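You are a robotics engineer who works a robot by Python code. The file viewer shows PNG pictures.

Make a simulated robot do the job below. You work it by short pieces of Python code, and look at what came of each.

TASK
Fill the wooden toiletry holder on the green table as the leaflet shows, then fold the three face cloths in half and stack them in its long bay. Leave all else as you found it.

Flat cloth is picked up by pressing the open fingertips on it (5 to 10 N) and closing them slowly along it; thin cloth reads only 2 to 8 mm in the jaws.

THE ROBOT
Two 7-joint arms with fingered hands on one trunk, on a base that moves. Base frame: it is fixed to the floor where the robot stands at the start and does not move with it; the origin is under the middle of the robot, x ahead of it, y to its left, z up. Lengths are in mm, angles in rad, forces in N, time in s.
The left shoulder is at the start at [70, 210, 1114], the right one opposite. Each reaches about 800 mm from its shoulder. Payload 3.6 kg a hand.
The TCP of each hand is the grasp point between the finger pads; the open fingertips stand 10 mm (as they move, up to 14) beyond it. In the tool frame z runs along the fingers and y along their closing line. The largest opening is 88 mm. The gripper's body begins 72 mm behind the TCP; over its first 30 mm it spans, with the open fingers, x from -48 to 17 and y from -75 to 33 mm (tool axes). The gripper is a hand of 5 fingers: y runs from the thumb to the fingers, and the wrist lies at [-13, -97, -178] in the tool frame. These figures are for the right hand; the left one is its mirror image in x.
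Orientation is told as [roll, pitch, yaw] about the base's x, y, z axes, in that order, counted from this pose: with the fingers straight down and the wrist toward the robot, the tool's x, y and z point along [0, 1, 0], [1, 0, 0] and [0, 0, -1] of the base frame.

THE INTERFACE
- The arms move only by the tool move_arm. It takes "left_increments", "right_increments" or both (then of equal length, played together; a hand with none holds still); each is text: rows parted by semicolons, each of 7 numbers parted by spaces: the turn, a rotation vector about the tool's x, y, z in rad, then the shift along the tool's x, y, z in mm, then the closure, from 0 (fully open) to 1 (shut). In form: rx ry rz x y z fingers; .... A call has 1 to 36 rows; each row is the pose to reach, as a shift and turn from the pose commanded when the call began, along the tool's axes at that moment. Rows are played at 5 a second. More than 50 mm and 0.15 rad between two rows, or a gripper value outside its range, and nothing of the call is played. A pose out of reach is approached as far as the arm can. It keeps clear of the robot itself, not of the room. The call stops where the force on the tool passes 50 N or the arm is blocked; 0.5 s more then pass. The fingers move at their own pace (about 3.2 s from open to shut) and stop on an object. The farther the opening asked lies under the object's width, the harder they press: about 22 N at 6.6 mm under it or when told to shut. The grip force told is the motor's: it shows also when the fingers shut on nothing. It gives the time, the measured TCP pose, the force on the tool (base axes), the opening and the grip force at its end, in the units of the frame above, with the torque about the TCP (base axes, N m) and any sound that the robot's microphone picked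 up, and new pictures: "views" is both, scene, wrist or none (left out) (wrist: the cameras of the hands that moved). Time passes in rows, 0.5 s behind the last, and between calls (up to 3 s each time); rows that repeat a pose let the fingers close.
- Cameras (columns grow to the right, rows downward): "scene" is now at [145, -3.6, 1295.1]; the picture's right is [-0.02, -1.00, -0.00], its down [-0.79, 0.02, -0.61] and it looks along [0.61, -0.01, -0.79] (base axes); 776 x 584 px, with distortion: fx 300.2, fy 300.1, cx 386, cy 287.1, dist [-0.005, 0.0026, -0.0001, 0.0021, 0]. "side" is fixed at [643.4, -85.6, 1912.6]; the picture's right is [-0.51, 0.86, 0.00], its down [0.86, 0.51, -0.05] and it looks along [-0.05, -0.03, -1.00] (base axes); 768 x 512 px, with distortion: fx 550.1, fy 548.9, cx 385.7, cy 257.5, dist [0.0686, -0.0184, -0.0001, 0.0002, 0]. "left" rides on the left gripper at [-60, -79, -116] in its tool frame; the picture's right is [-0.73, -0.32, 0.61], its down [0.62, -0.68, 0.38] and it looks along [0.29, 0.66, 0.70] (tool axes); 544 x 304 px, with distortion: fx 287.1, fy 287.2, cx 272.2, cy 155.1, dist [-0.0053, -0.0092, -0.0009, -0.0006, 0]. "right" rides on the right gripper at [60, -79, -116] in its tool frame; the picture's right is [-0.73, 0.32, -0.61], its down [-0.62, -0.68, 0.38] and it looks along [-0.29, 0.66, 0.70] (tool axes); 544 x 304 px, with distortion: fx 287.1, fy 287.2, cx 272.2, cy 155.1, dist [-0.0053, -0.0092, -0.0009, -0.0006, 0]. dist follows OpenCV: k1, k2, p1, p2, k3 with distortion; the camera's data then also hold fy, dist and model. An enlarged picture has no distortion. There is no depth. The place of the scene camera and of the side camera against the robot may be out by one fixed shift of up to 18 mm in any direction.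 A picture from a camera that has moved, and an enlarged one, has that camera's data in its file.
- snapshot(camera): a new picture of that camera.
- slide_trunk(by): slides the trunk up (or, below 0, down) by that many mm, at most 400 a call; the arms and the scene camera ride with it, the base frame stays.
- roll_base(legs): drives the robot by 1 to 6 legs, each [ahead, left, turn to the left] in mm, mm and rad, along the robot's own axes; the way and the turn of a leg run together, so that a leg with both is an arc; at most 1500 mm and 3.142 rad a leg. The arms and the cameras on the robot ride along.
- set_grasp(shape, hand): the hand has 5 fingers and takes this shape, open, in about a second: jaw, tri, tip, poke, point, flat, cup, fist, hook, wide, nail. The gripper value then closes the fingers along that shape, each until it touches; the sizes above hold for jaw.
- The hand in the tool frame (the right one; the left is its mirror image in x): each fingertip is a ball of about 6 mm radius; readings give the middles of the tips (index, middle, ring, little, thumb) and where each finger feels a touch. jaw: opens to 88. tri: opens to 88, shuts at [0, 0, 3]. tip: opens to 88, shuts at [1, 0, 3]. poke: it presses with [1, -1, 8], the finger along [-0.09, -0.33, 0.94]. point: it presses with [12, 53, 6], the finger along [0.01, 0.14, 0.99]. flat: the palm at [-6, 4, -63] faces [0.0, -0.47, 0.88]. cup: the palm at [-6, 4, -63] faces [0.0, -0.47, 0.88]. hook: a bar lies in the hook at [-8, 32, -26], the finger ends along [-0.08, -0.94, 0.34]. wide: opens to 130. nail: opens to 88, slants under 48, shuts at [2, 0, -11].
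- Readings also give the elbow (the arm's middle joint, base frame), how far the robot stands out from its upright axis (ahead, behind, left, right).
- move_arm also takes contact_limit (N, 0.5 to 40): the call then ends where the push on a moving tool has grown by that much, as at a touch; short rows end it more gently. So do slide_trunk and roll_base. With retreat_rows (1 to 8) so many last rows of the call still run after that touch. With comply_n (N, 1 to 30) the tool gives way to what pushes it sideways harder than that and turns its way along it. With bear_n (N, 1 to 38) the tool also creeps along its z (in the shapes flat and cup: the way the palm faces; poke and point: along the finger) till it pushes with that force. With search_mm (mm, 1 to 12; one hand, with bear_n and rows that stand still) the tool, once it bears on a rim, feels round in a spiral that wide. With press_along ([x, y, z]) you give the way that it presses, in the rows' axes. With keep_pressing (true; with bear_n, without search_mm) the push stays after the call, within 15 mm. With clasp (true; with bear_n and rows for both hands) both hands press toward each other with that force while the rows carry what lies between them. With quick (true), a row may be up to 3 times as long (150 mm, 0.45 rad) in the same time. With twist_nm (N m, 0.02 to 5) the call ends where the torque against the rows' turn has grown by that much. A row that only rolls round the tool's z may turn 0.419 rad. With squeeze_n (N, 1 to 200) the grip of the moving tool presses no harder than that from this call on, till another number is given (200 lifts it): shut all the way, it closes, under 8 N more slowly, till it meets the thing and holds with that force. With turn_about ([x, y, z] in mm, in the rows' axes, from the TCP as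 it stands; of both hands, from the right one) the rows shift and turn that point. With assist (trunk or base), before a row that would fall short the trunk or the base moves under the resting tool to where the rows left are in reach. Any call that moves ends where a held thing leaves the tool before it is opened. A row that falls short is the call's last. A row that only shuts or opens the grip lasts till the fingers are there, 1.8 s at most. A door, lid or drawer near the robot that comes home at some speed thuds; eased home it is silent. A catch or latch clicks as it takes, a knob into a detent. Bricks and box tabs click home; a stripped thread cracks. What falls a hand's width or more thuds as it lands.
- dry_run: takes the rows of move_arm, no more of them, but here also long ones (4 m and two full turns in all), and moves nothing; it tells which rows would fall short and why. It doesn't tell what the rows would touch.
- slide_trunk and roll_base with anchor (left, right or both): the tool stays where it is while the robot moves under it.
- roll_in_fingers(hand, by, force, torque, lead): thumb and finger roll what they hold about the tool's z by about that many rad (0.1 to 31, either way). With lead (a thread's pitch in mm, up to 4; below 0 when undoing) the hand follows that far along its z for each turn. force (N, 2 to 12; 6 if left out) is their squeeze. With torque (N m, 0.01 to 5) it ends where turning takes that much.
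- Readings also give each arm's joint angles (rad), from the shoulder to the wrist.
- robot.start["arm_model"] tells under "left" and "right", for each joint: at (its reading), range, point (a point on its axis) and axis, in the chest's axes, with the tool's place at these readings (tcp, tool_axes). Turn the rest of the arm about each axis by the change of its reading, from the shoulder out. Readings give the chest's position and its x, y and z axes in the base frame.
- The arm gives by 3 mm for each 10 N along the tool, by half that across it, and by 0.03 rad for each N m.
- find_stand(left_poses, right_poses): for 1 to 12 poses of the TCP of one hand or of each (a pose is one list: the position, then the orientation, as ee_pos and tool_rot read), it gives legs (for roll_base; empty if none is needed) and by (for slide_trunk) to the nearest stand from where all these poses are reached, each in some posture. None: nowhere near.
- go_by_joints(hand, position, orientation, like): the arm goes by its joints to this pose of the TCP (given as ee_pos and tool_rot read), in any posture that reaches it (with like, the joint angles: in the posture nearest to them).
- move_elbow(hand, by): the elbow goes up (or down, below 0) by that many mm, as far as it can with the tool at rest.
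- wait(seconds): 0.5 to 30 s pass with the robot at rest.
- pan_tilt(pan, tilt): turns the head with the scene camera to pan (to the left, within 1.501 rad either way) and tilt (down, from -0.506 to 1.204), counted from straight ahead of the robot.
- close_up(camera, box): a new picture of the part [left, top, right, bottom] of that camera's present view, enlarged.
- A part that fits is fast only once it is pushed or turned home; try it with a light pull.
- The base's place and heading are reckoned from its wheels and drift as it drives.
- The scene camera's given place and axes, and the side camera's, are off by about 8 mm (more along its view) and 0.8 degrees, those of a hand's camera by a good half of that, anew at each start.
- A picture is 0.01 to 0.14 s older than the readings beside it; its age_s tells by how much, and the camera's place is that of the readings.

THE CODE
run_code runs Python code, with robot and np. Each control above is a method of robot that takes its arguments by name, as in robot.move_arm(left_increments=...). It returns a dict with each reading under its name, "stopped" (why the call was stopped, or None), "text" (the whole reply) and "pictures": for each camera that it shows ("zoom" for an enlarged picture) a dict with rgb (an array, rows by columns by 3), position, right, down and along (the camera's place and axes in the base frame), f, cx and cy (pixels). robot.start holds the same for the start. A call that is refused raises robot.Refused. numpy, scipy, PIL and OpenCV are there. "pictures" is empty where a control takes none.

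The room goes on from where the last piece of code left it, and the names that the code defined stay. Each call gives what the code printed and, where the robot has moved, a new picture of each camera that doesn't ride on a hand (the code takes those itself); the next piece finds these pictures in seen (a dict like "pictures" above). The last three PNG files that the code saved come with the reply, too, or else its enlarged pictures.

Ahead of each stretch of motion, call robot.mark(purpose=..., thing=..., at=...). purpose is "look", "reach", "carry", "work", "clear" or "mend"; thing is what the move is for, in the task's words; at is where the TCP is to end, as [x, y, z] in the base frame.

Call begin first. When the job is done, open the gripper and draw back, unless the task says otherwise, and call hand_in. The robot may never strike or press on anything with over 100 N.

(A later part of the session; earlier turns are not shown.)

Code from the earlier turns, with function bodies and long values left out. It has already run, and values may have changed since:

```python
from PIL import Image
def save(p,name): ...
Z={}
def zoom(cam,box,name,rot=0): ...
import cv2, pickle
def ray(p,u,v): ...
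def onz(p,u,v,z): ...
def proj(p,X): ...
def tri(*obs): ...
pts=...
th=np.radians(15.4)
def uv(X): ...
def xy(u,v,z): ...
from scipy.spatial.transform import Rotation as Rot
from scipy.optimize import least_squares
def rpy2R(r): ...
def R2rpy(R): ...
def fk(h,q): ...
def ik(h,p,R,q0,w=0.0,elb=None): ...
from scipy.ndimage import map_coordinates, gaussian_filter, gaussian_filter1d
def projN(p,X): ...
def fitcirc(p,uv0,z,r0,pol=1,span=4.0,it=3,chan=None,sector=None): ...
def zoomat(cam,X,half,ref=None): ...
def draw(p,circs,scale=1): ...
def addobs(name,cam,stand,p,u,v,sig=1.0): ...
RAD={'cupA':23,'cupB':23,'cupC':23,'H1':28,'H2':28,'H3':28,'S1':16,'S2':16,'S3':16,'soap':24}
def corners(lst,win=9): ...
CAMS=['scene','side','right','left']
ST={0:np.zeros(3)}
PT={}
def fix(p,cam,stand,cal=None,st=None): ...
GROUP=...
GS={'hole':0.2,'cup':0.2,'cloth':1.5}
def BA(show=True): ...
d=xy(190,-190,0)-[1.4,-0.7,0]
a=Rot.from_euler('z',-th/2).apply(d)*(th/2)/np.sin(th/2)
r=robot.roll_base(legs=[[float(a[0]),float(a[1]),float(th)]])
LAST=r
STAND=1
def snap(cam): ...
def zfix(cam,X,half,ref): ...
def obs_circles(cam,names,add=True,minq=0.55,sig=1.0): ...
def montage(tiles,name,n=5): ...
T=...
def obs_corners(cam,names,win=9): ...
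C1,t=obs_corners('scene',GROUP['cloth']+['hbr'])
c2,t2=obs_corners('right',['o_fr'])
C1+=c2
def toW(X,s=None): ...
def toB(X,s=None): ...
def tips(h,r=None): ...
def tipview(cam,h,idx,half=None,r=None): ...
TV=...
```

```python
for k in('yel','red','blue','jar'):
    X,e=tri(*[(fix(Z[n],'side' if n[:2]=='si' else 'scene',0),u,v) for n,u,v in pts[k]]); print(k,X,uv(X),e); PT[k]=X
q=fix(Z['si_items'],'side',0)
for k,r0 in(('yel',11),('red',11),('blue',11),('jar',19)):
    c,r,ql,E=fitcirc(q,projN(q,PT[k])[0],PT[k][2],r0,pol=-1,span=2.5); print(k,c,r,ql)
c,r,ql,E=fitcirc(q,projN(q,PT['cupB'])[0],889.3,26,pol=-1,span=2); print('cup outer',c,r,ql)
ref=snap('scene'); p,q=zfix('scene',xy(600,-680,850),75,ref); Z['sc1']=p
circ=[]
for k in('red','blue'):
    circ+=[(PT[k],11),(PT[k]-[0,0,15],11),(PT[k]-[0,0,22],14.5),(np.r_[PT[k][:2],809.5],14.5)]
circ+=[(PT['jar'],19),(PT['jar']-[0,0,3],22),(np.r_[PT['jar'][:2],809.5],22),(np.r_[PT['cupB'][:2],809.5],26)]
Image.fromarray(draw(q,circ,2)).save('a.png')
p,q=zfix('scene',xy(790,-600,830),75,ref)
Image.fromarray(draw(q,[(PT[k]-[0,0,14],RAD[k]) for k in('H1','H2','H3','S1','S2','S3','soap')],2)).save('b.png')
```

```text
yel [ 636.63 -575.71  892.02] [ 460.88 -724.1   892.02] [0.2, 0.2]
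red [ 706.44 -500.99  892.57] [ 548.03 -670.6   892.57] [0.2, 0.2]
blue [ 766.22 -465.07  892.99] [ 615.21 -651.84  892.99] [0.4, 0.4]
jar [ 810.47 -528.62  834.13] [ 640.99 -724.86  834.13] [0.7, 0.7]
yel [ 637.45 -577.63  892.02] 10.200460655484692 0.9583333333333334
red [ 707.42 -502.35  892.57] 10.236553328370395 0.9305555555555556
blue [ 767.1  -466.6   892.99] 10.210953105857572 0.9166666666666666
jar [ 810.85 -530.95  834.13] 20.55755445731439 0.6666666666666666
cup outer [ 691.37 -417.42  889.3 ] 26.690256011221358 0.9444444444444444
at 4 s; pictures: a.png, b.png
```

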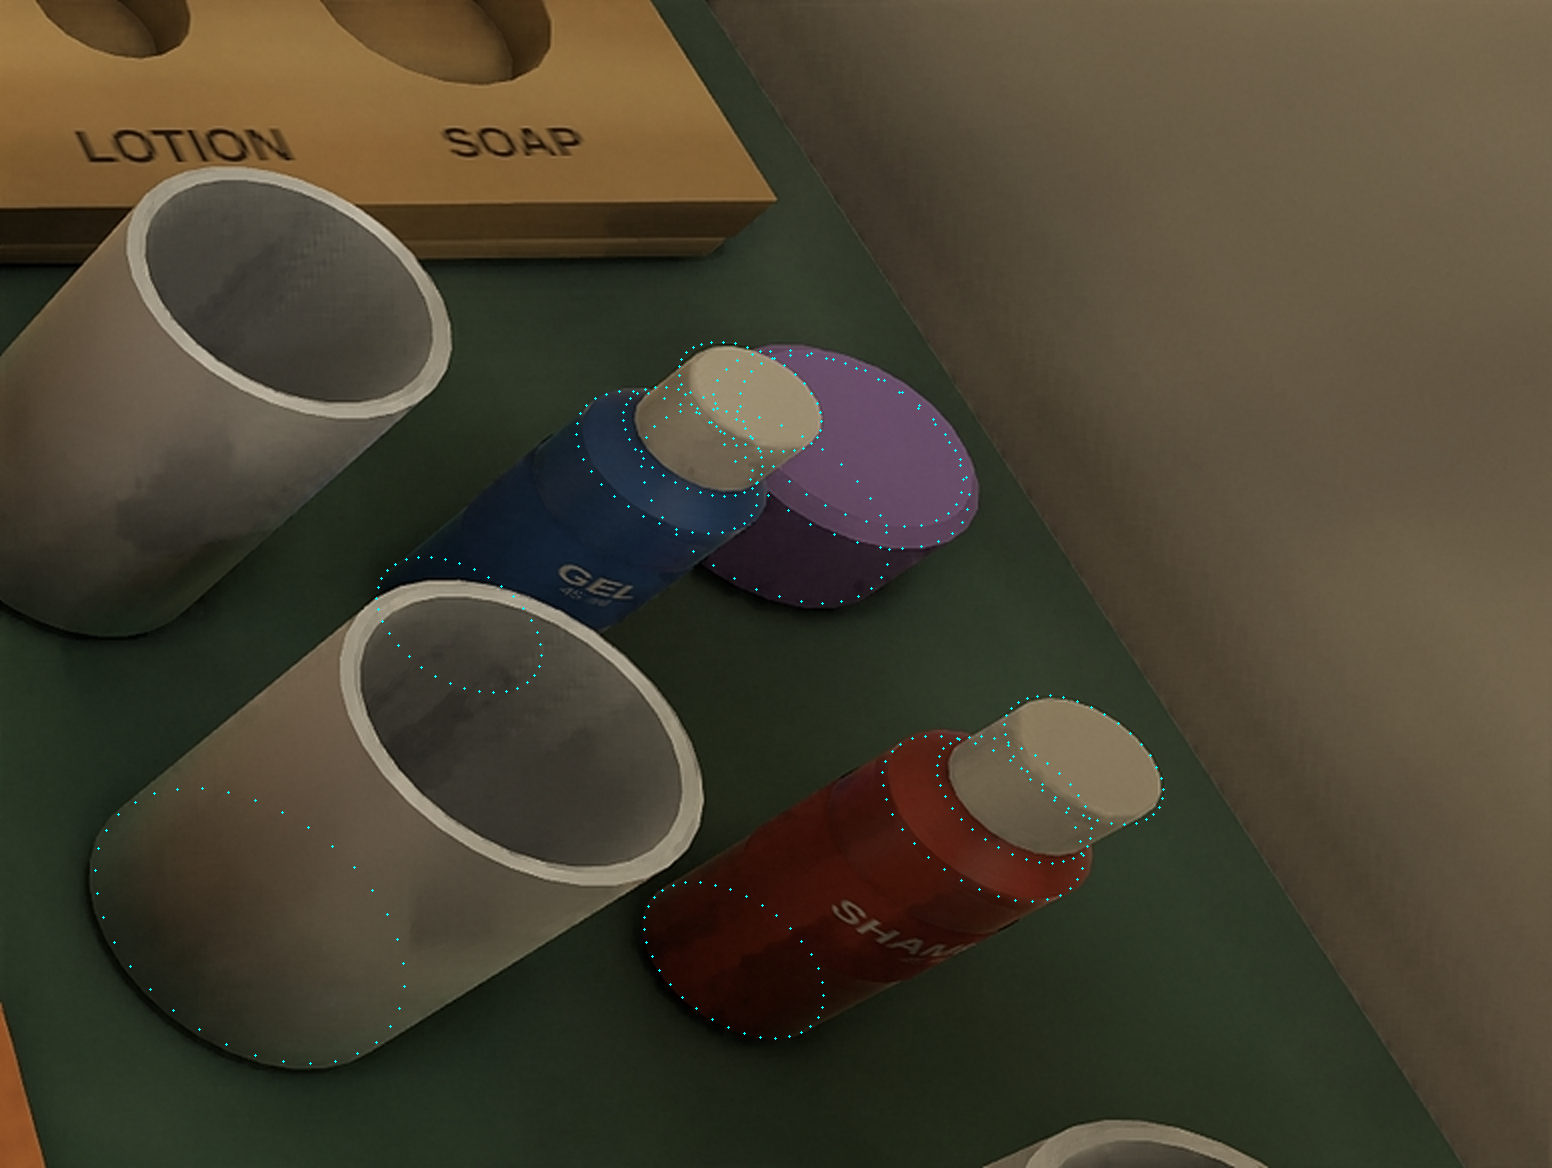

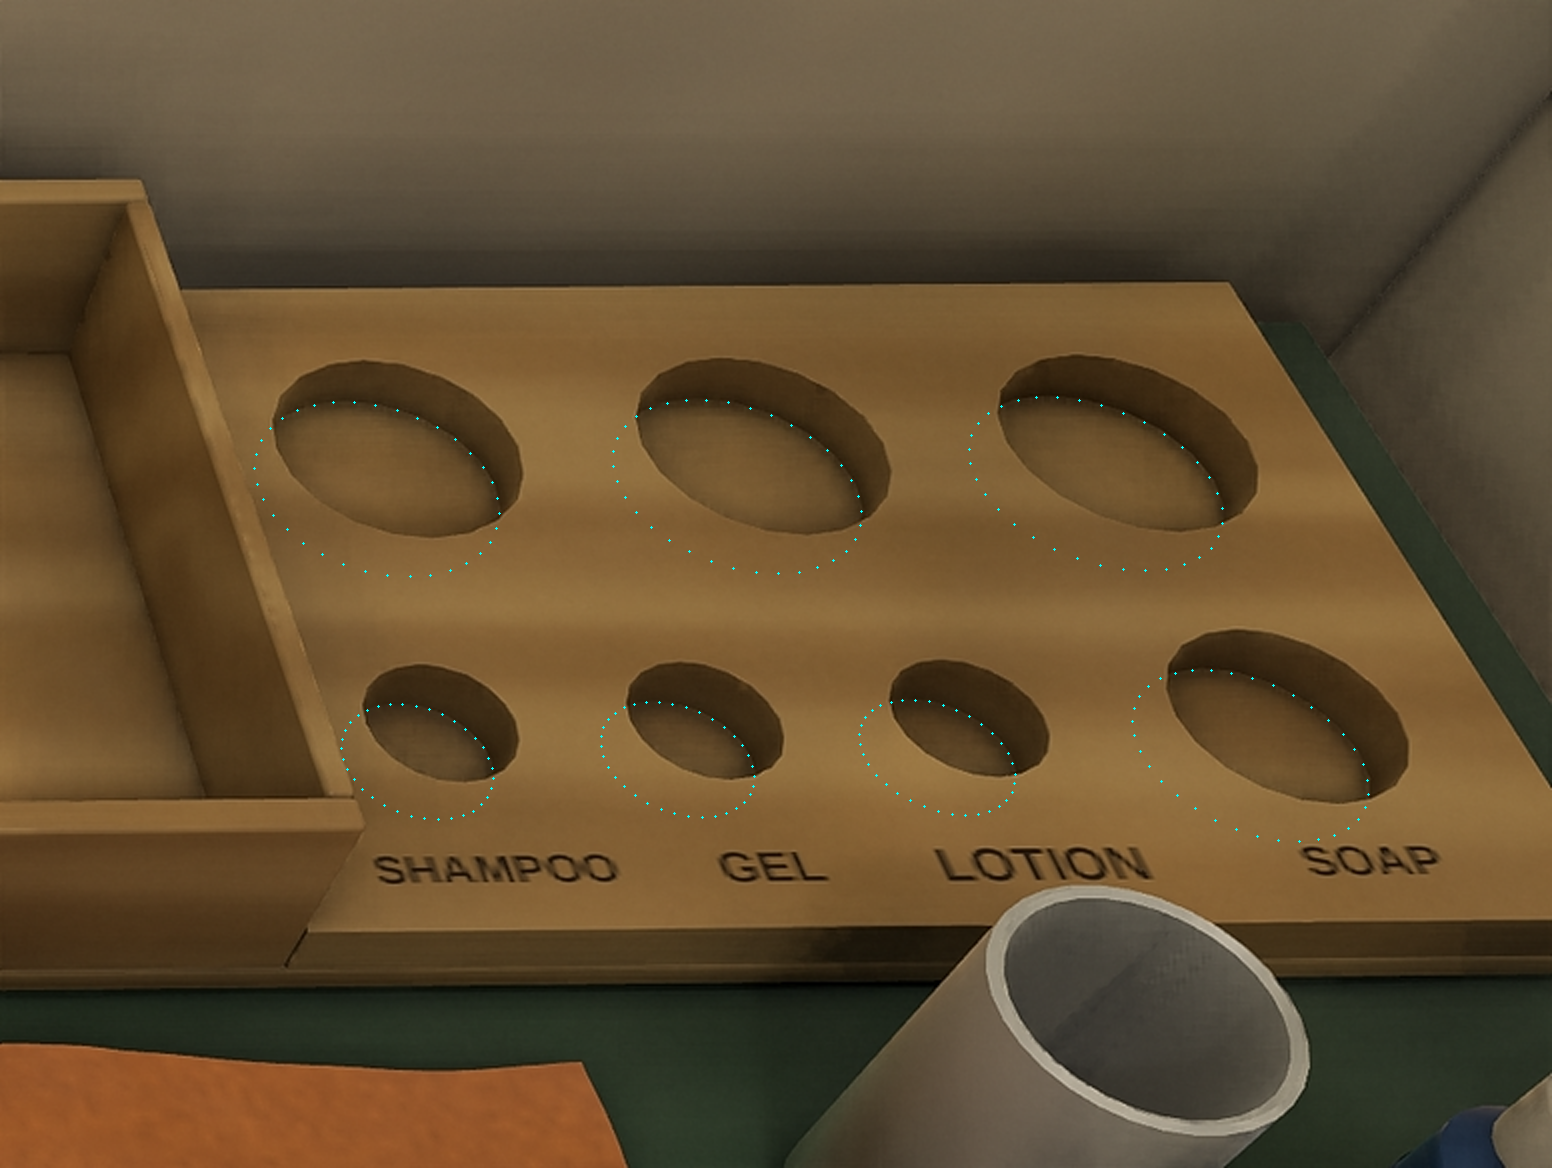

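```python
from scipy.interpolate import PchipInterpolator, CubicSpline
PT['yel']=np.array([637.3,-577.3,892.3]); PT['red']=np.array([707.3,-502.2,892.3]); PT['blue']=np.array([767.0,-466.4,892.3]); PT['jar']=np.array([811.0,-530.0,834.0])
for k,r0 in(('yel',10.2),('red',10.2),('blue',10.2),('jar',20)):
    addobs(k,'side',0,Z['si_items'],*projN(fix(Z['si_items'],'side',0),PT[k])[0]); addobs(k,'scene',0,Z['sc_items'],*projN(fix(Z['sc_items'],'scene',0),PT[k])[0],sig=2)
GRIP={'left':0.0,'right':0.0}
def pose(h): return np.array(LAST[h+'_ee_pos'],float), rpy2R(LAST[h+'_tool_rot'])
def Ry(yaw,pitch=0,roll=0):
    """orientation told against the table's axes"""
    return Rot.from_euler('z',th-ST[STAND][2]).as_matrix()@rpy2R([roll,pitch,yaw])
def P(u,v,z): return toB(xy(u,v,z))
def T(X): return uv(toW(X))
def curve(h,wps):
    p0,Rc=pose(h); W=[(p0,Rc,GRIP[h])]
    for w in wps:
        W.append((np.array(w[0],float),w[1] if len(w)>1 and w[1] is not None else W[-1][1],w[2] if len(w)>2 and w[2] is not None else W[-1][2]))
    Y=np.array([np.r_[Rot.from_matrix(Rc.T@R_).as_rotvec(),uv(p-p0),g] for p,R_,g in W])
    return Y,Rc
def plan(hw,vmax=40,acc=14,vend=None,v0=None,n=None):
    Ys={h:curve(h,w) for h,w in hw.items()}
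    seg=np.max([np.maximum(np.linalg.norm(np.diff(Y[:,3:6],axis=0),axis=1),np.linalg.norm(np.diff(Y[:,:3],axis=0),axis=1)*330) for Y,_ in Ys.values()],axis=0)+1e-3
    s=np.r_[0,np.cumsum(seg)]; ss=np.linspace(0,s[-1],800); F={h:PchipInterpolator(s,Y) for h,(Y,_) in Ys.items()}
    dl=np.max([np.maximum(np.linalg.norm(np.diff(f(ss)[:,3:6],axis=0),axis=1),np.linalg.norm(np.diff(f(ss)[:,:3],axis=0),axis=1)*330) for f in F.values()],axis=0)+1e-6
    l=np.r_[0,np.cumsum(dl)]; lm=(l[1:]+l[:-1])/2
    v=np.minimum(vmax,np.minimum(np.sqrt((v0 or 3)**2+2*acc*lm),np.sqrt((vend or 3)**2+2*acc*0.7*(l[-1]-lm))))
    t=np.r_[0,np.cumsum(dl/v)]; N=n or max(1,int(np.ceil(t[-1])))
    si_=np.interp(np.linspace(0,t[-1],N+1)[1:],t,ss); out={}
    for h,f in F.items():
        Y=f(si_); Rc=Ys[h][1]; D=np.array([xy(*y[3:6]) for y in Y])
        out[h]=np.c_[Y[:,:3],D@Rc,np.clip(Y[:,6],0,1)]
    return out
def txt(rows): return '; '.join(' '.join(f'{x:.4f}' if i<3 or i==6 else f'{x:.2f}' for i,x in enumerate(r)) for r in rows)
def rep(r,hs):
    print('t',r['time_s'],'stopped:',r['stopped'],[l for l in r['text'].split('\n') if l.split(':')[0] not in r or 'sound' in l or 'touch' in l])
    for h in hs:
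        Rr=Rot.from_euler('z',-(th-ST[STAND][2])).as_matrix()@rpy2R(r[h+'_tool_rot'])
        print(' ',h,'UVZ',T(r[h+'_ee_pos']),'rpy',np.round(R2rpy(Rr),3).tolist(),'F',uv(r[h+'_force']),'w',r[h+'_grip_width'],'gf',r[h+'_finger_force'],'elbow',T(r[h+'_elbow']).round(),'q',np.array(r[h+'_joint angles']))
def send(rows,**kw):
    global LAST
    r=robot.move_arm(**{h+'_increments':txt(x) for h,x in rows.items()},**kw); LAST=r
    for h,x in rows.items(): GRIP[h]=float(x[-1][6])
    rep(r,rows); return r
def go(hw,vmax=40,acc=14,vend=None,v0=None,n=None,**kw): return send(plan(hw,vmax,acc,vend,v0,n),**kw)
def dry(hw,**k):
    rows=plan(hw,**k); print(len(list(rows.values())[0]),'rows',robot.dry_run(**{h+'_increments':txt(x) for h,x in rows.items()})['text'])
def mark(pu,thing,X): robot.mark(purpose=pu,thing=thing,at=[float(x) for x in X])
def g_(w): return float(np.clip(1-w/88,0,1))
c=uv(PT['cupC']); Rg=Ry(-0.25)
tgt=P(c[0],c[1],874)+Rg[:,0]*2
mark('reach','cup',tgt)
LAST=robot.set_grasp(shape='tri',hand='right'); print(LAST['right_fingertips'],LAST['right_grip_width'])
r=go({'right':[(tgt+[-8,0,110],Ry(-0.2),g_(76)),(tgt+[0,0,45],Rg,g_(74))]}); print(r['right_fingertips'])
Image.fromarray(draw(snap('right'),[],2)).save('a.png')
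```

```text
[[7.3, 49.4, 1.6], [-6.9, 49.6, 2.3], [-22.6, -6.4, -41.5], [-30.5, -7.0, -47.3], [0.2, -49.9, 0.6]] 86.4
t 7.7 stopped: None []
  right UVZ [ 640.25 -581.74  920.1 ] rpy [0.002, 0.002, -0.25] F [-0.02  0.32  0.  ] w 74.2 gf 0.1 elbow [ 312. -706. 1219.] q [-0.43  1.77  0.06  2.16  0.83 -0.84  1.29]
[[6.8, 43.1, 3.8], [-6.6, 43.0, 4.2], [-21.5, -6.2, -47.0], [-31.7, -6.6, -51.8], [-0.1, -42.9, 1.9]]
at 8 s; pictures: scene, side, a.png
```

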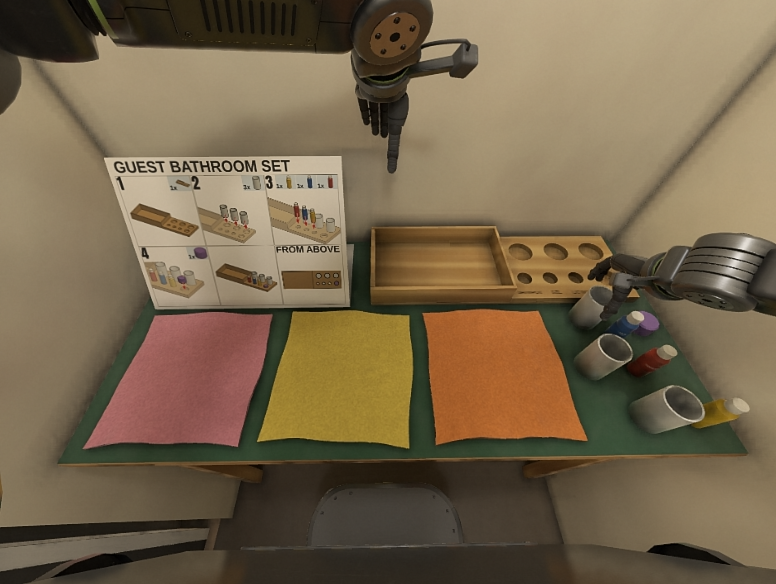

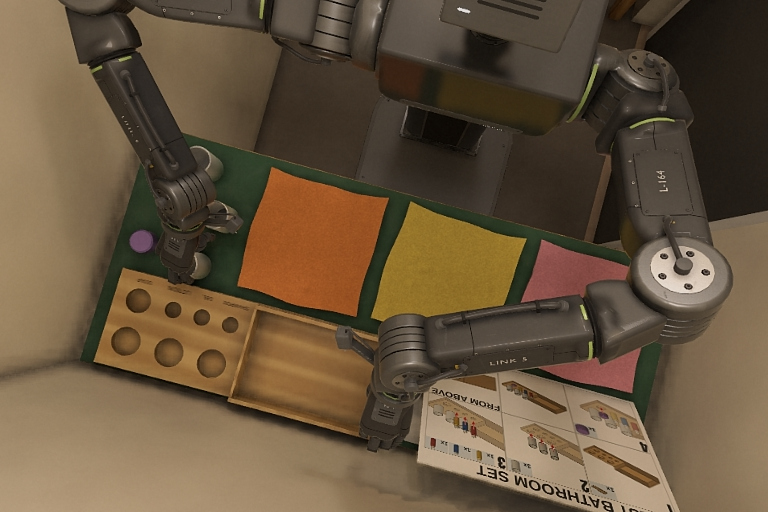

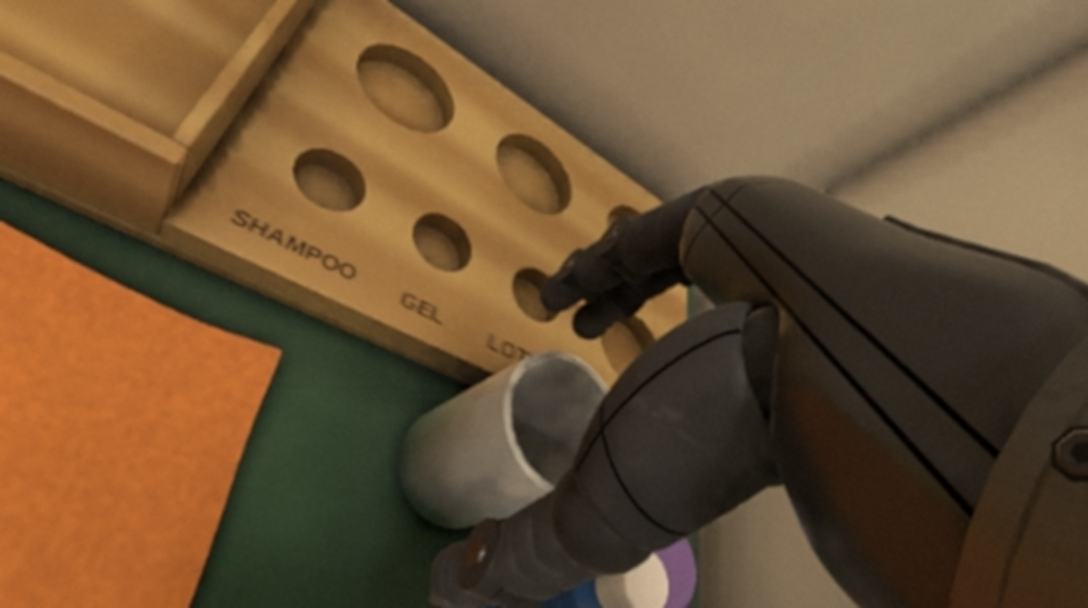

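```python
o,t=obs_circles('right',['H1','H2','S1','S2','cupC'],minq=0.5)
c2,t2=obs_corners('right',['o_fr'])
for n,cam,p,c in c2: addobs(n,cam,1,p,*c,sig=1.5)
GROUP['bot']=['yel','red','blue']; GS['bot']=0.2
def showBA(names):
    import io,contextlib
    b=io.StringIO()
    with contextlib.redirect_stdout(b): BA()
    for l in b.getvalue().split('\n'):
        if l.split(' ')[0] in names+CAMS+['stand','rms']: print(l)
showBA(['cupA','cupB','cupC','H1','H2','H3','S1','jar','o_fr','red'])
TV=[tipview('scene','right',4),tipview('scene','right',0),tipview('side','right',0),tipview('right','right',0)]
montage(t+[cv2.resize(x[0],(200,200)) for x in TV],'a.png',5)
```

```text
right H1 d [-1.82 -1.37  0.  ] r 27.51 q 1.0 True
right H2 d [-2.38 -0.34  0.  ] r 27.53 q 0.99 True
right S1 d [-1.07 -1.24  0.  ] r 15.81 q 1.0 True
right S2 d [-1.43 -0.53  0.  ] r 15.84 q 1.0 True
right cupC d [-2.92  0.43  0.  ] r 27.22 q 0.35 False
scene [-6.06  2.27  4.45] [-11.09   3.12 -10.36] +- [2.23 2.17 3.27] [1.17 2.35 2.98]
side [ 12.29   8.1  -10.5 ] [-1.05 -0.31 -4.12] +- [3.57 4.07 4.64] [3.2  2.69 3.5 ]
right [-0.76  0.92 -1.84] [-4.48 -3.66  4.24] +- [2.07 2.03 2.61] [2.24 1.81 3.35]
left [ 1.3  -1.03 -1.66] [ 1.27  1.89 -0.49] +- [2.35 2.27 3.76] [4.52 4.45 4.88]
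stand 1 [ 1.75 -2.1   1.4 ]
rms 0.3339240459857361 []
H1 [ 948.59 -288.45  824.87] [ 837.93 -530.    824.87] [3.46 2.5  3.7 ]
H2 [ 971.36 -371.    824.87] [ 837.96 -615.63  824.87] [3.55 2.74 3.71]
H3 [ 994.34 -453.56  824.87] [ 838.19 -701.33  824.87] [3.64 2.97 3.71]
S1 [ 866.1  -296.66  824.89] [ 756.22 -516.01  824.89] [3.08 2.32 3.7 ]
cupA [ 620.2  -500.39  886.27] [ 465.05 -647.12  886.27] [2.18 2.57 3.41]
cupB [ 692.2  -418.45  886.25] [ 556.23 -587.25  886.25] [2.34 2.32 3.41]
cupC [ 773.98 -394.87  886.24] [ 641.33 -586.22  886.24] [2.62 2.37 3.41]
jar [ 812.5  -532.47  830.22] [ 641.93 -729.12  830.22] [2.92 3.02 3.9 ]
o_fr [ 795.57 -329.24  808.85] [ 679.57 -528.69  808.85] [2.75 2.25 3.73]
red [ 708.05 -504.21  889.22] [ 548.73 -674.14  889.22] [2.49 2.69 3.46]
at 8 s; pictures: a.png
```

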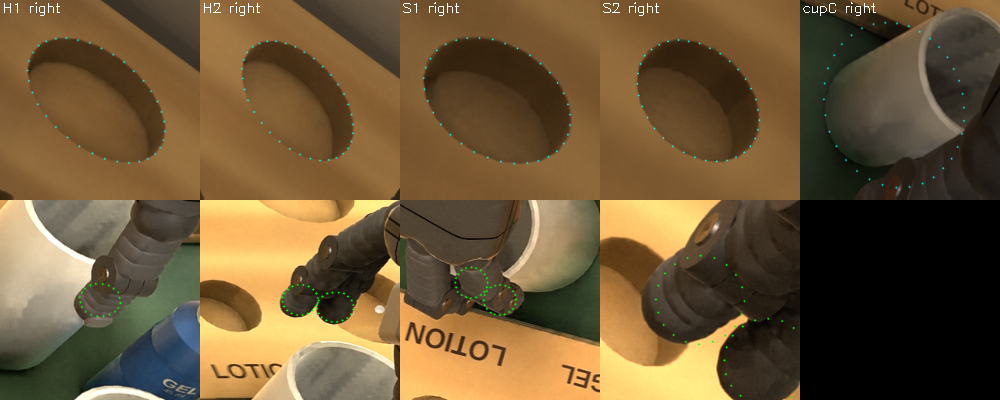

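```python
ims=[]
for cam,half in(('side',64),('scene',65),('right',130)):
    p,q=zfix(cam,PT['cupC']-[0,0,30],half,snap(cam))
    im=draw(q,[(PT[k],26.7) for k in('cupB','cupC')]+[(np.r_[PT[k][:2],805],26.7) for k in('cupB','cupC')]+[(PT['blue'],10.2)])
    Image.fromarray(im).save(cam+'_z.png')
print(LAST['text'])
```

```text
time_s: 7.7
left_ee_pos: [793.9, 2.0, 1121.6]
left_tool_rot: [0.004, 0.003, 0.265]
left_force: [0.0, 0.4, 0.2]
left_ft_torque: [-0.03, 0.0, -0.02]
left_grip_width: 87.8
left_finger_force: 0.1
left_shape: jaw
left_fingertips: [[-5.7, 49.3, 2.5], [8.5, 50.1, 3.0], [22.8, 49.4, -0.4], [35.4, 47.8, -16.2], [-0.1, -49.7, 1.6]]
left_joint angles: [2.124, 0.237, -1.908, 1.515, 1.497, -1.211, 1.306]
left_elbow: [490.0, 198.0, 1325.0]
right_ee_pos: [771.8, -390.0, 920.1]
right_tool_rot: [0.002, 0.002, 0.017]
right_force: [-0.1, 0.3, 0.0]
right_ft_torque: [-0.03, -0.01, -0.01]
right_grip_width: 74.2
right_finger_force: 0.1
right_shape: tri
right_fingertips: [[6.8, 43.1, 3.8], [-6.6, 43.0, 4.2], [-21.5, -6.2, -47.0], [-31.7, -6.6, -51.8], [-0.1, -42.9, 1.9]]
right_joint angles: [-0.431, 1.775, 0.059, 2.159, 0.833, -0.84, 1.286]
right_elbow: [488.0, -597.0, 1219.0]
right joints allow a turn about the tool's z of: [2.269, -0.524]
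trunk travel left (down, up): [-710.0, 230.0]
robot x, y, heading: [239.2, -137.3, 0.268]
stands out: [640.0, 270.0, 320.0, 580.0]
chest position: [238.2, -138.1, 1173.4]
chest axes: [[0.9647, 0.2633, -0.0025], [-0.2633, 0.9647, 0.0014], [0.0028, -0.0008, 1.0]]
head pan, tilt: [-0.021, 0.911]
at 8 s; pictures: side_z.png, scene_z.png, right_z.png
```

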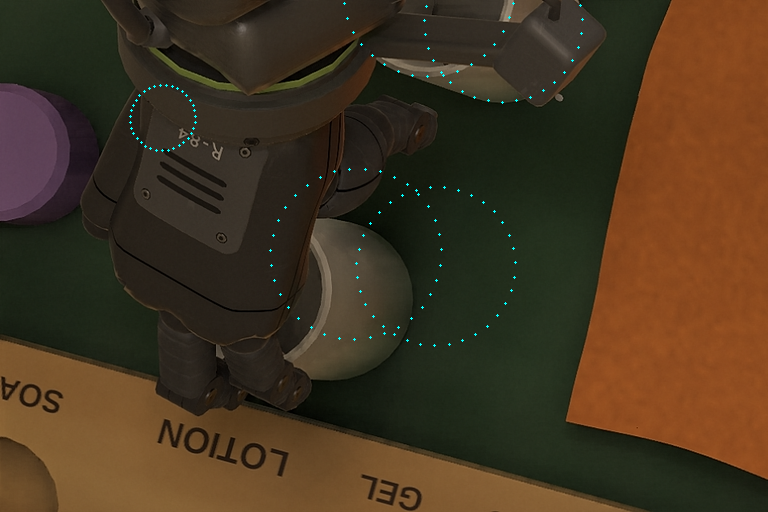

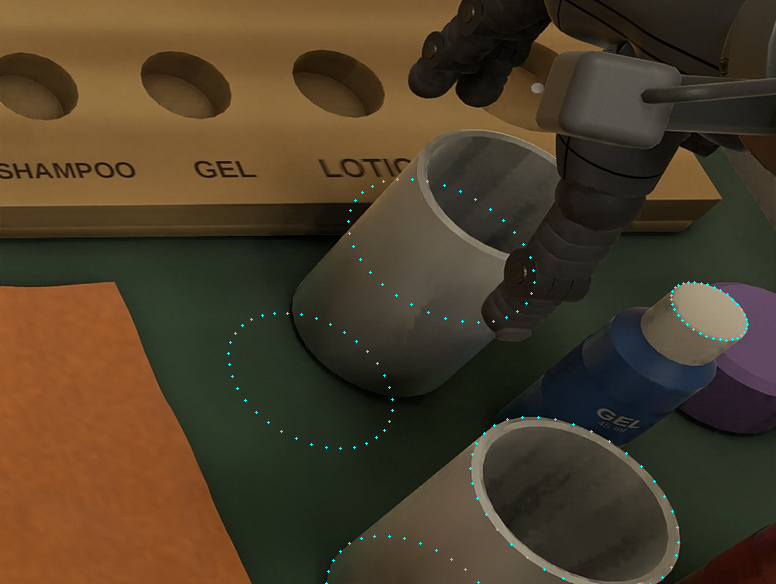

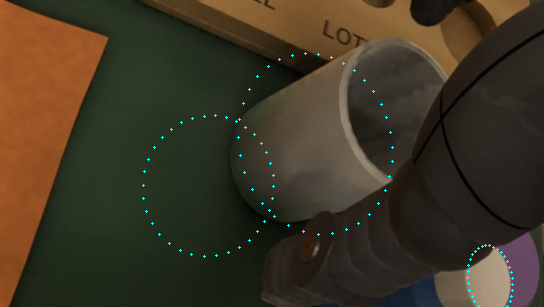

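```python
p,q=zfix('scene',PT['cupC']-[0,0,30],65,snap('scene'))
c,r,ql,E=fitcirc(q,(503,198),886.2,23.6,span=4,sector=(np.radians(-20),np.radians(190))); print(uv(c),r,ql)
p2,q2=zfix('right',PT['cupC']-[0,0,30],130,snap('right'))
c2,r2,ql2,E=fitcirc(q2,projN(q2,c)[0],886.2,23.6,span=4,sector=(np.radians(-20),np.radians(170))); print(uv(c2),r2,ql2)
Image.fromarray(draw(q,[(c,r),(c,26.8),(np.r_[c[:2],805],26.8)])).save('a.png')
Image.fromarray(draw(q2,[(c2,r2),(np.r_[c2[:2],805],26.8)],2)).save('b.png')
cnew=(c+c2)/2
o,t=obs_circles('scene',['cupA','cupB','H1','H2','H3','S1','S2'],add=False)
p,q=zfix('side',PT['cupC']-[0,0,30],64,snap('side')); Image.fromarray(draw(q,[(c,26.8),(np.r_[c[:2],805],26.8)])).save('c.png')
qs=fix(Z['si_holder'],'side',0); print('holder front',uv(onz(qs,211,42,825)),uv(onz(qs,630,156,825)))
```

```text
[ 660.94 -616.43  886.2 ] 23.727592269680596 0.8888888888888888
[ 661.07 -615.64  886.2 ] 23.49422229754211 0.8333333333333334
scene cupA d [-0.33 -0.02  0.  ] r 23.76 q 1.0 True
scene cupB d [-0.19 -0.12  0.  ] r 23.74 q 1.0 True
scene H1 d [-0.56  0.15  0.  ] r 28.05 q 1.0 True
scene H2 d [-0.49  0.19  0.  ] r 28.08 q 1.0 True
scene H3 d [-0.48  0.14  0.  ] r 28.08 q 0.99 True
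scene S1 d [-0.51 -0.03  0.  ] r 16.2 q 1.0 True
scene S2 d [-0.38  0.02  0.  ] r 16.17 q 1.0 True
holder front [ 702.53 -749.24  825.  ] [ 701.67 -487.43  825.  ]
at 8 s; pictures: a.png, b.png, c.png
```

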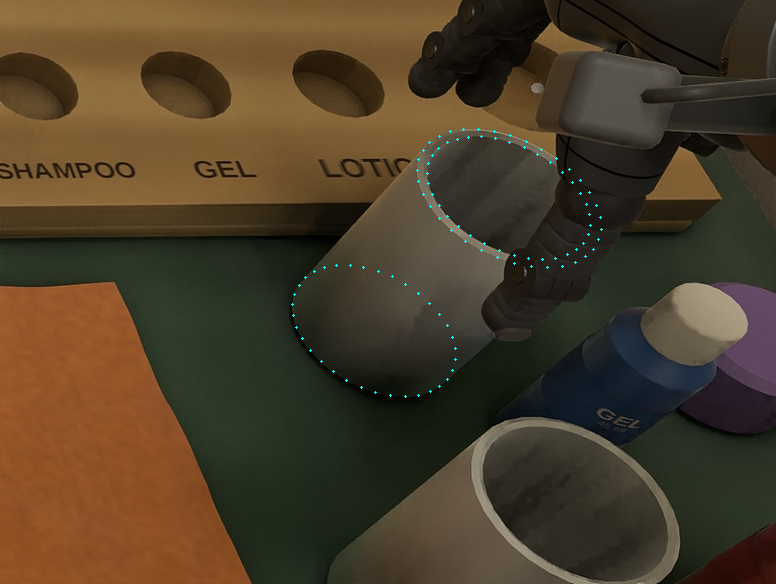

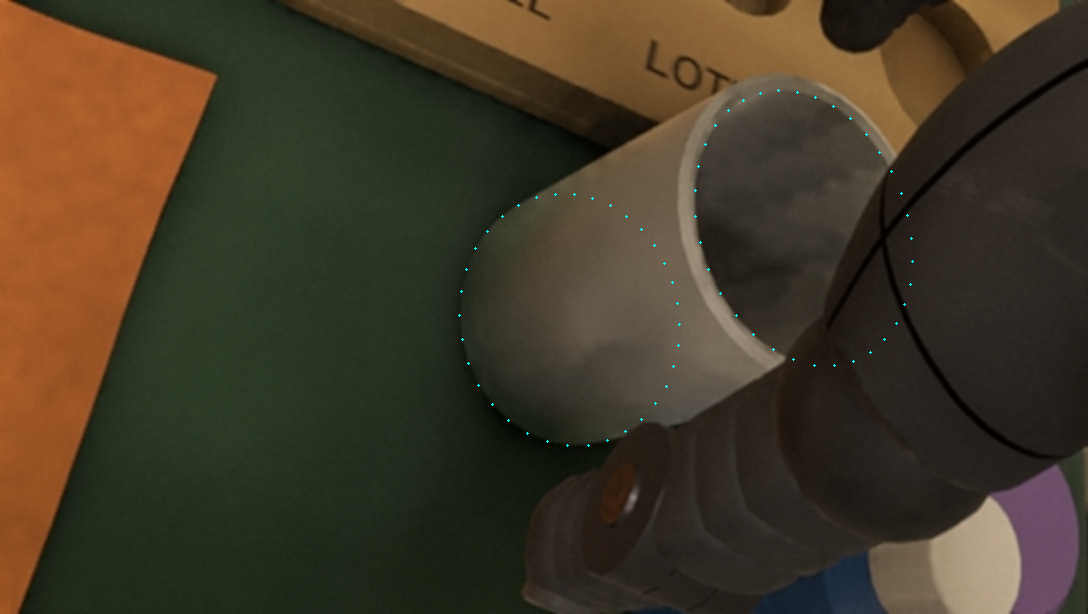

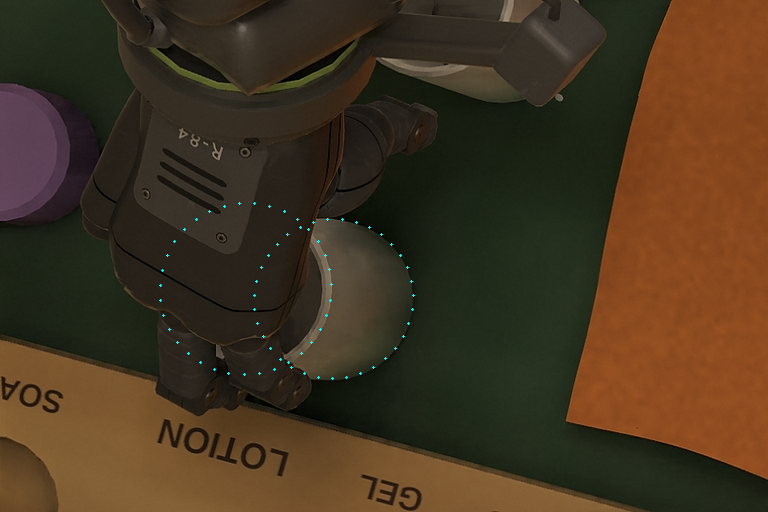

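```python
cC=uv(cnew); tgt=P(cC[0],cC[1],872)
mark('reach','cup',tgt)
r=go({'right':[(tgt+[-1,1,36],Rg,g_(74)),(tgt+[0,0,18],Rg,g_(72)),(tgt,Rg,g_(66))]},vmax=22,acc=10)
def grip(h,g,**kw): return send({h:np.array([[0,0,0,0,0,0,g]])},**kw)
p,q=zfix('right',cnew-[0,0,30],130,snap('right'))
c2,r2,ql2,E=fitcirc(q,projN(q,cnew)[0],886.2,23.6,span=4,sector=(np.radians(0),np.radians(150))); print(uv(c2),r2,ql2)
Image.fromarray(draw(q,[(cnew,26.8),(np.r_[cnew[:2],805],26.8)],2)).save('b.png')
if r['stopped'] is None and np.linalg.norm(c2-cnew)<4:
    r=grip('right',g_(40),squeeze_n=14); print(r['text'])
    p,q=zfix('scene',cnew-[0,0,30],65,snap('scene')); Image.fromarray(draw(q,[(cnew,26.8),(np.r_[cnew[:2],805],26.8)])).save('a.png')
```

```text
t 9.5 stopped: None []
  right UVZ [ 661.09 -616.37  871.1 ] rpy [-0.004, -0.004, -0.248] F [ 0.19 -0.05  0.1 ] w 66.1 gf 0.0 elbow [ 340. -702. 1215.] q [-0.77  1.83  0.21  1.97  0.72 -0.65  1.36]
[ 661.05 -615.72  886.2 ] 23.409538717259952 1.0
t 10.9 stopped: None ['right_touch: [[6.6, 23.9, 2.7], [-8.0, 24.9, 3.0], -, -, [0.8, -27.6, 2.5]]']
  right UVZ [ 661.09 -616.37  871.1 ] rpy [-0.004, -0.004, -0.25] F [0.  0.  0.2] w 45.1 gf 13.8 elbow [ 340. -702. 1215.] q [-0.77  1.83  0.21  1.98  0.72 -0.65  1.37]
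time_s: 10.9
left_ee_pos: [794.0, 2.1, 1121.6]
left_tool_rot: [0.004, 0.003, 0.265]
left_force: [-0.3, 0.3, 0.4]
left_mean force: [0.02, 0.29, 0.34]
left_ft_torque: [-0.02, -0.01, -0.02]
left_grip_width: 87.8
left_finger_force: 0.0
left_shape: jaw
left_fingertips: [[-5.7, 49.3, 2.5], [8.5, 50.1, 3.0], [22.8, 49.4, -0.4], [35.4, 47.8, -16.2], [-0.1, -49.7, 1.6]]
left_joint angles: [2.124, 0.239, -1.908, 1.517, 1.497, -1.211, 1.306]
left_elbow: [490.0, 198.0, 1326.0]
right_ee_pos: [798.7, -417.7, 871.1]
right_tool_rot: [-0.004, -0.004, 0.017]
right_force: [0.0, 0.0, 0.2]
right_mean force: [0.23, -0.05, 0.25]
right_ft_torque: [0.01, 0.02, 0.02]
right_grip_width: 45.1
right_finger_force: 13.8
right_shape: tri
right_fingertips: [[7.2, 27.7, 2.1], [-6.6, 29.0, 3.7], [-21.0, -5.2, -51.2], [-30.6, -6.5, -56.0], [0.1, -30.9, 3.4]]
right_touch: [[6.6, 23.9, 2.7], [-8.0, 24.9, 3.0], -, -, [0.8, -27.6, 2.5]]
right_joint angles: [-0.768, 1.829, 0.215, 1.976, 0.723, -0.651, 1.367]
right_elbow: [512.0, -585.0, 1215.0]
right joints allow a turn about the tool's z of: [2.094, -1.92]
trunk travel left (down, up): [-710.0, 230.0]
robot x, y, heading: [239.2, -137.3, 0.268]
stands out: [640.0, 270.0, 320.0, 580.0]
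chest position: [238.5, -138.1, 1173.4]
chest axes: [[0.9647, 0.2633, -0.0027], [-0.2632, 0.9647, 0.0015], [0.003, -0.0007, 1.0]]
head pan, tilt: [-0.021, 0.911]
at 11 s; pictures: scene, side, b.png, a.png
```

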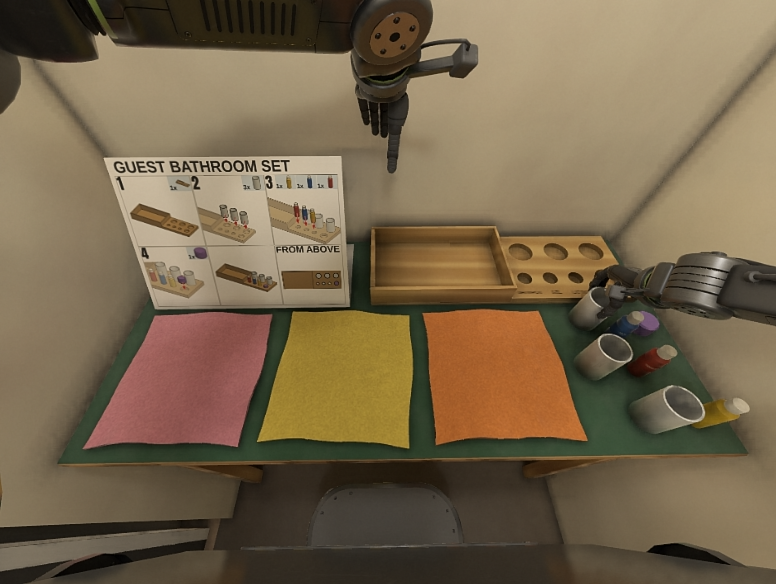

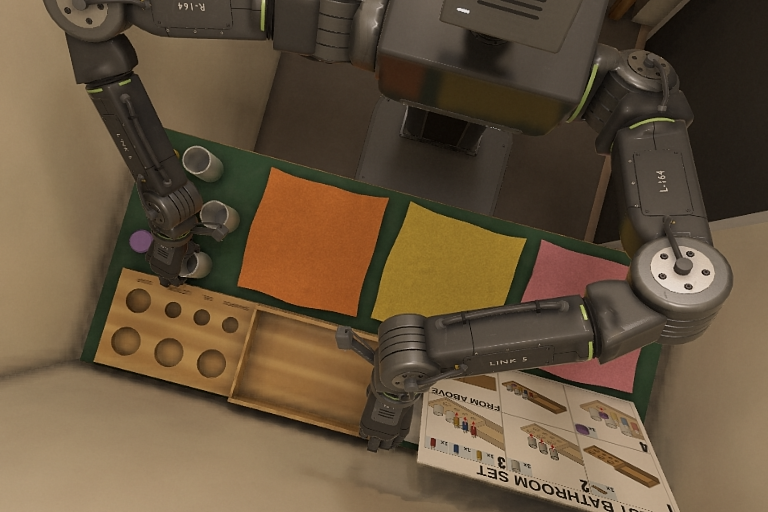

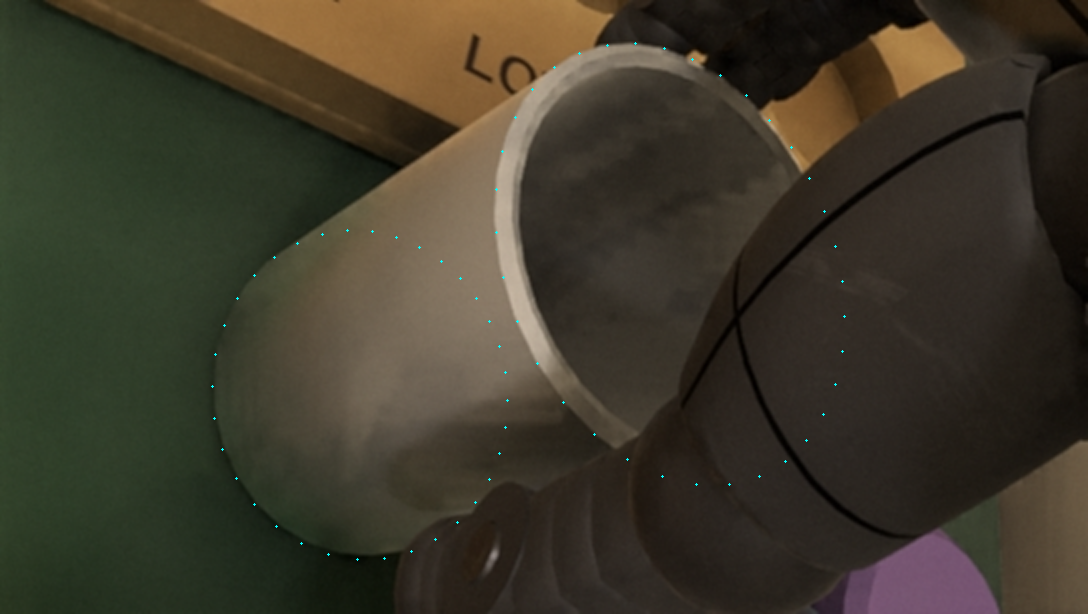

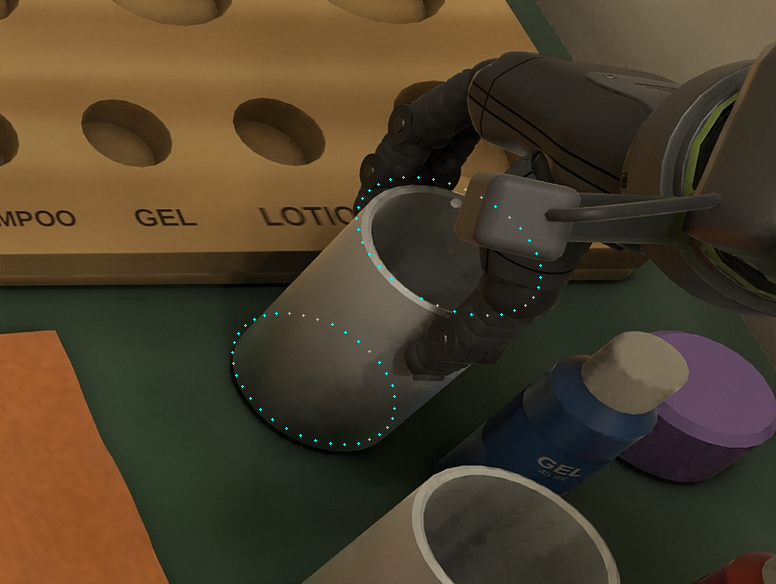

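```python
def fitcyl(pics,b0,ax0,r,Hh,rin=None,span=3.0,it=4,zsig=1.5,side=(0.05,0.6),free_r=False):
    """b0: middle of the bottom; returns bottom, axis"""
    Gs=[gaussian_filter(np.log(8+np.asarray(q['rgb'],float)),(0.9,0.9,0)) for q in pics]
    def model(w,q):
        b=w[:3]; ax=np.r_[w[3:5]/Hh,1]; ax/=np.linalg.norm(ax); rr=r+w[5]
        d=q['position']-b; e1=d-ax*(d@ax); D=np.linalg.norm(e1); e1/=D; e2=np.cross(ax,e1); a0=np.arccos(min(rr/D,.99))
        X=[];N=[]
        for a in np.linspace(-a0,a0,30): n=np.cos(a)*e1+np.sin(a)*e2; X.append(b+rr*n); N.append(n)
        for s in(-1,1):
            n=np.cos(a0)*e1+s*np.sin(a0)*e2
            for t in np.linspace(*side,12): X.append(b+rr*n+ax*Hh*t); N.append(n)
        if rin:
            for a in np.linspace(-2.2,2.2,30): n=np.cos(a)*e1+np.sin(a)*e2; X.append(b+(rin+w[5])*n+ax*Hh); N.append(n)
        return np.array(X),np.array(N)
    w=np.r_[b0,np.array(ax0[:2])/ax0[2]*Hh,0]
    for k in range(it):
        M=[]
        for q,g in zip(pics,Gs):
            X,N=model(w,q); s=np.linspace(-span,span,49); m=[]
            for i,(x,n) in enumerate(zip(X,N)):
                Pp=projN(q,x+np.outer(s,n))
                if Pp.min()<0 or Pp[:,0].max()>g.shape[1]-1 or Pp[:,1].max()>g.shape[0]-1: continue
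                v=np.array([map_coordinates(g[...,c],[Pp[:,1],Pp[:,0]],order=1) for c in range(3)]); dv=gaussian_filter1d(v,1.5,order=1,axis=1)
                sc_=dv.mean(0) if i>=54 else np.linalg.norm(dv,axis=0)
                j=np.argmax(sc_[2:-2])+2
                if sc_[j]/(s[1]-s[0])<0.12: continue
                tan=np.cross(n,[0,0,1]) if(i<30 or i>=54) else np.array([0,0,1.]); tp=projN(q,x+tan)[0]-projN(q,x)[0]; tp/=np.linalg.norm(tp)
                m.append((i,*Pp[j],-tp[1],tp[0],np.linalg.norm(x-q['position'])/q['f']))
            M.append(np.array(m).reshape(-1,6))
        def f(w):
            rs=[]
            for q,m in zip(pics,M):
                if len(m): Pp=projN(q,model(w,q)[0][m[:,0].astype(int)]); rs.append(((Pp-m[:,1:3])*m[:,3:5]).sum(1)*m[:,5])
            return np.r_[np.concatenate(rs),0.3*(w[2]-b0[2])/zsig,0.05*w[3:5],w[5]*(0.3 if free_r else 3)]
        so=least_squares(f,w,loss='cauchy',f_scale=0.3 if k else 0.8); w=so.x; span=max(span*0.65,1.2)
    ax=np.r_[w[3:5]/Hh,1]; ax/=np.linalg.norm(ax); ims=[]
    for q in pics:
        im=np.clip(np.asarray(q['rgb'],float)*1.4,0,255).astype(np.uint8).copy()
        for c in projN(q,model(w,q)[0]): cv2.circle(im,(int(round(c[0])),int(round(c[1]))),1,(0,255,255),-1)
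        ims.append(im)
    return w[:3],ax,float(np.mean(np.abs(so.fun)<0.4)),ims,w[5]
def view3(X,cams=('scene','side','right'),half={'scene':65,'side':64,'right':120}):
    return [zfix(c,X,half[c],snap(c))[1] for c in cams]
def stack(ims,name):
    ims=[cv2.resize(i,(int(i.shape[1]*420/i.shape[0]),420),interpolation=cv2.INTER_AREA) for i in ims]; Image.fromarray(np.hstack(ims)).save(name)
CUP=dict(r=26.8,Hh=81,rin=23.7)
b,ax,ql,ims,dr=fitcyl(view3(cnew-[0,0,45]),np.r_[cnew[:2],805.3],[0,0,1],**CUP); print(uv(b),uv(ax)*100,ql,dr); stack(ims,'a.png')
p,Rr=pose('right'); inh=Rr.T@(toB(b)-p); print('in hand',inh)
h=toB(PT['H3']); Rp=Ry(-0.3); tgt=h+[0,0,8]-Rp@inh
w={'right':[(p+[0,0,28],Rg),(p*0.7+tgt*0.3+[0,0,42],Rg),(p*0.15+tgt*0.85+[0,0,26],Rp),(tgt,Rp)]}
dry(w)
```

```text
[ 658.93 -615.48  804.76] [-1.55 -0.6  99.99] 0.8564814814814815 0.14327368331886325
in hand [ 0.59 -2.57 66.33]
10 rows right hand would fall short: row 9, 10 (row 9: joint 1 at its end (1 is at the shoulder); short by 13.0 mm and 0.0 rad; another posture of the arm reaches the last pose; with assist the robot looks for a place from which the rows are in reach)
right fingertips at the last pose, as now bent (base frame): [[1023.0, -447.0, 896.0], [1023.0, -461.0, 896.0], [988.0, -474.0, 950.0], [987.0, -483.0, 955.0], [964.0, -452.0, 896.0]]
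at 11 s; pictures: scene, side, a.png
```

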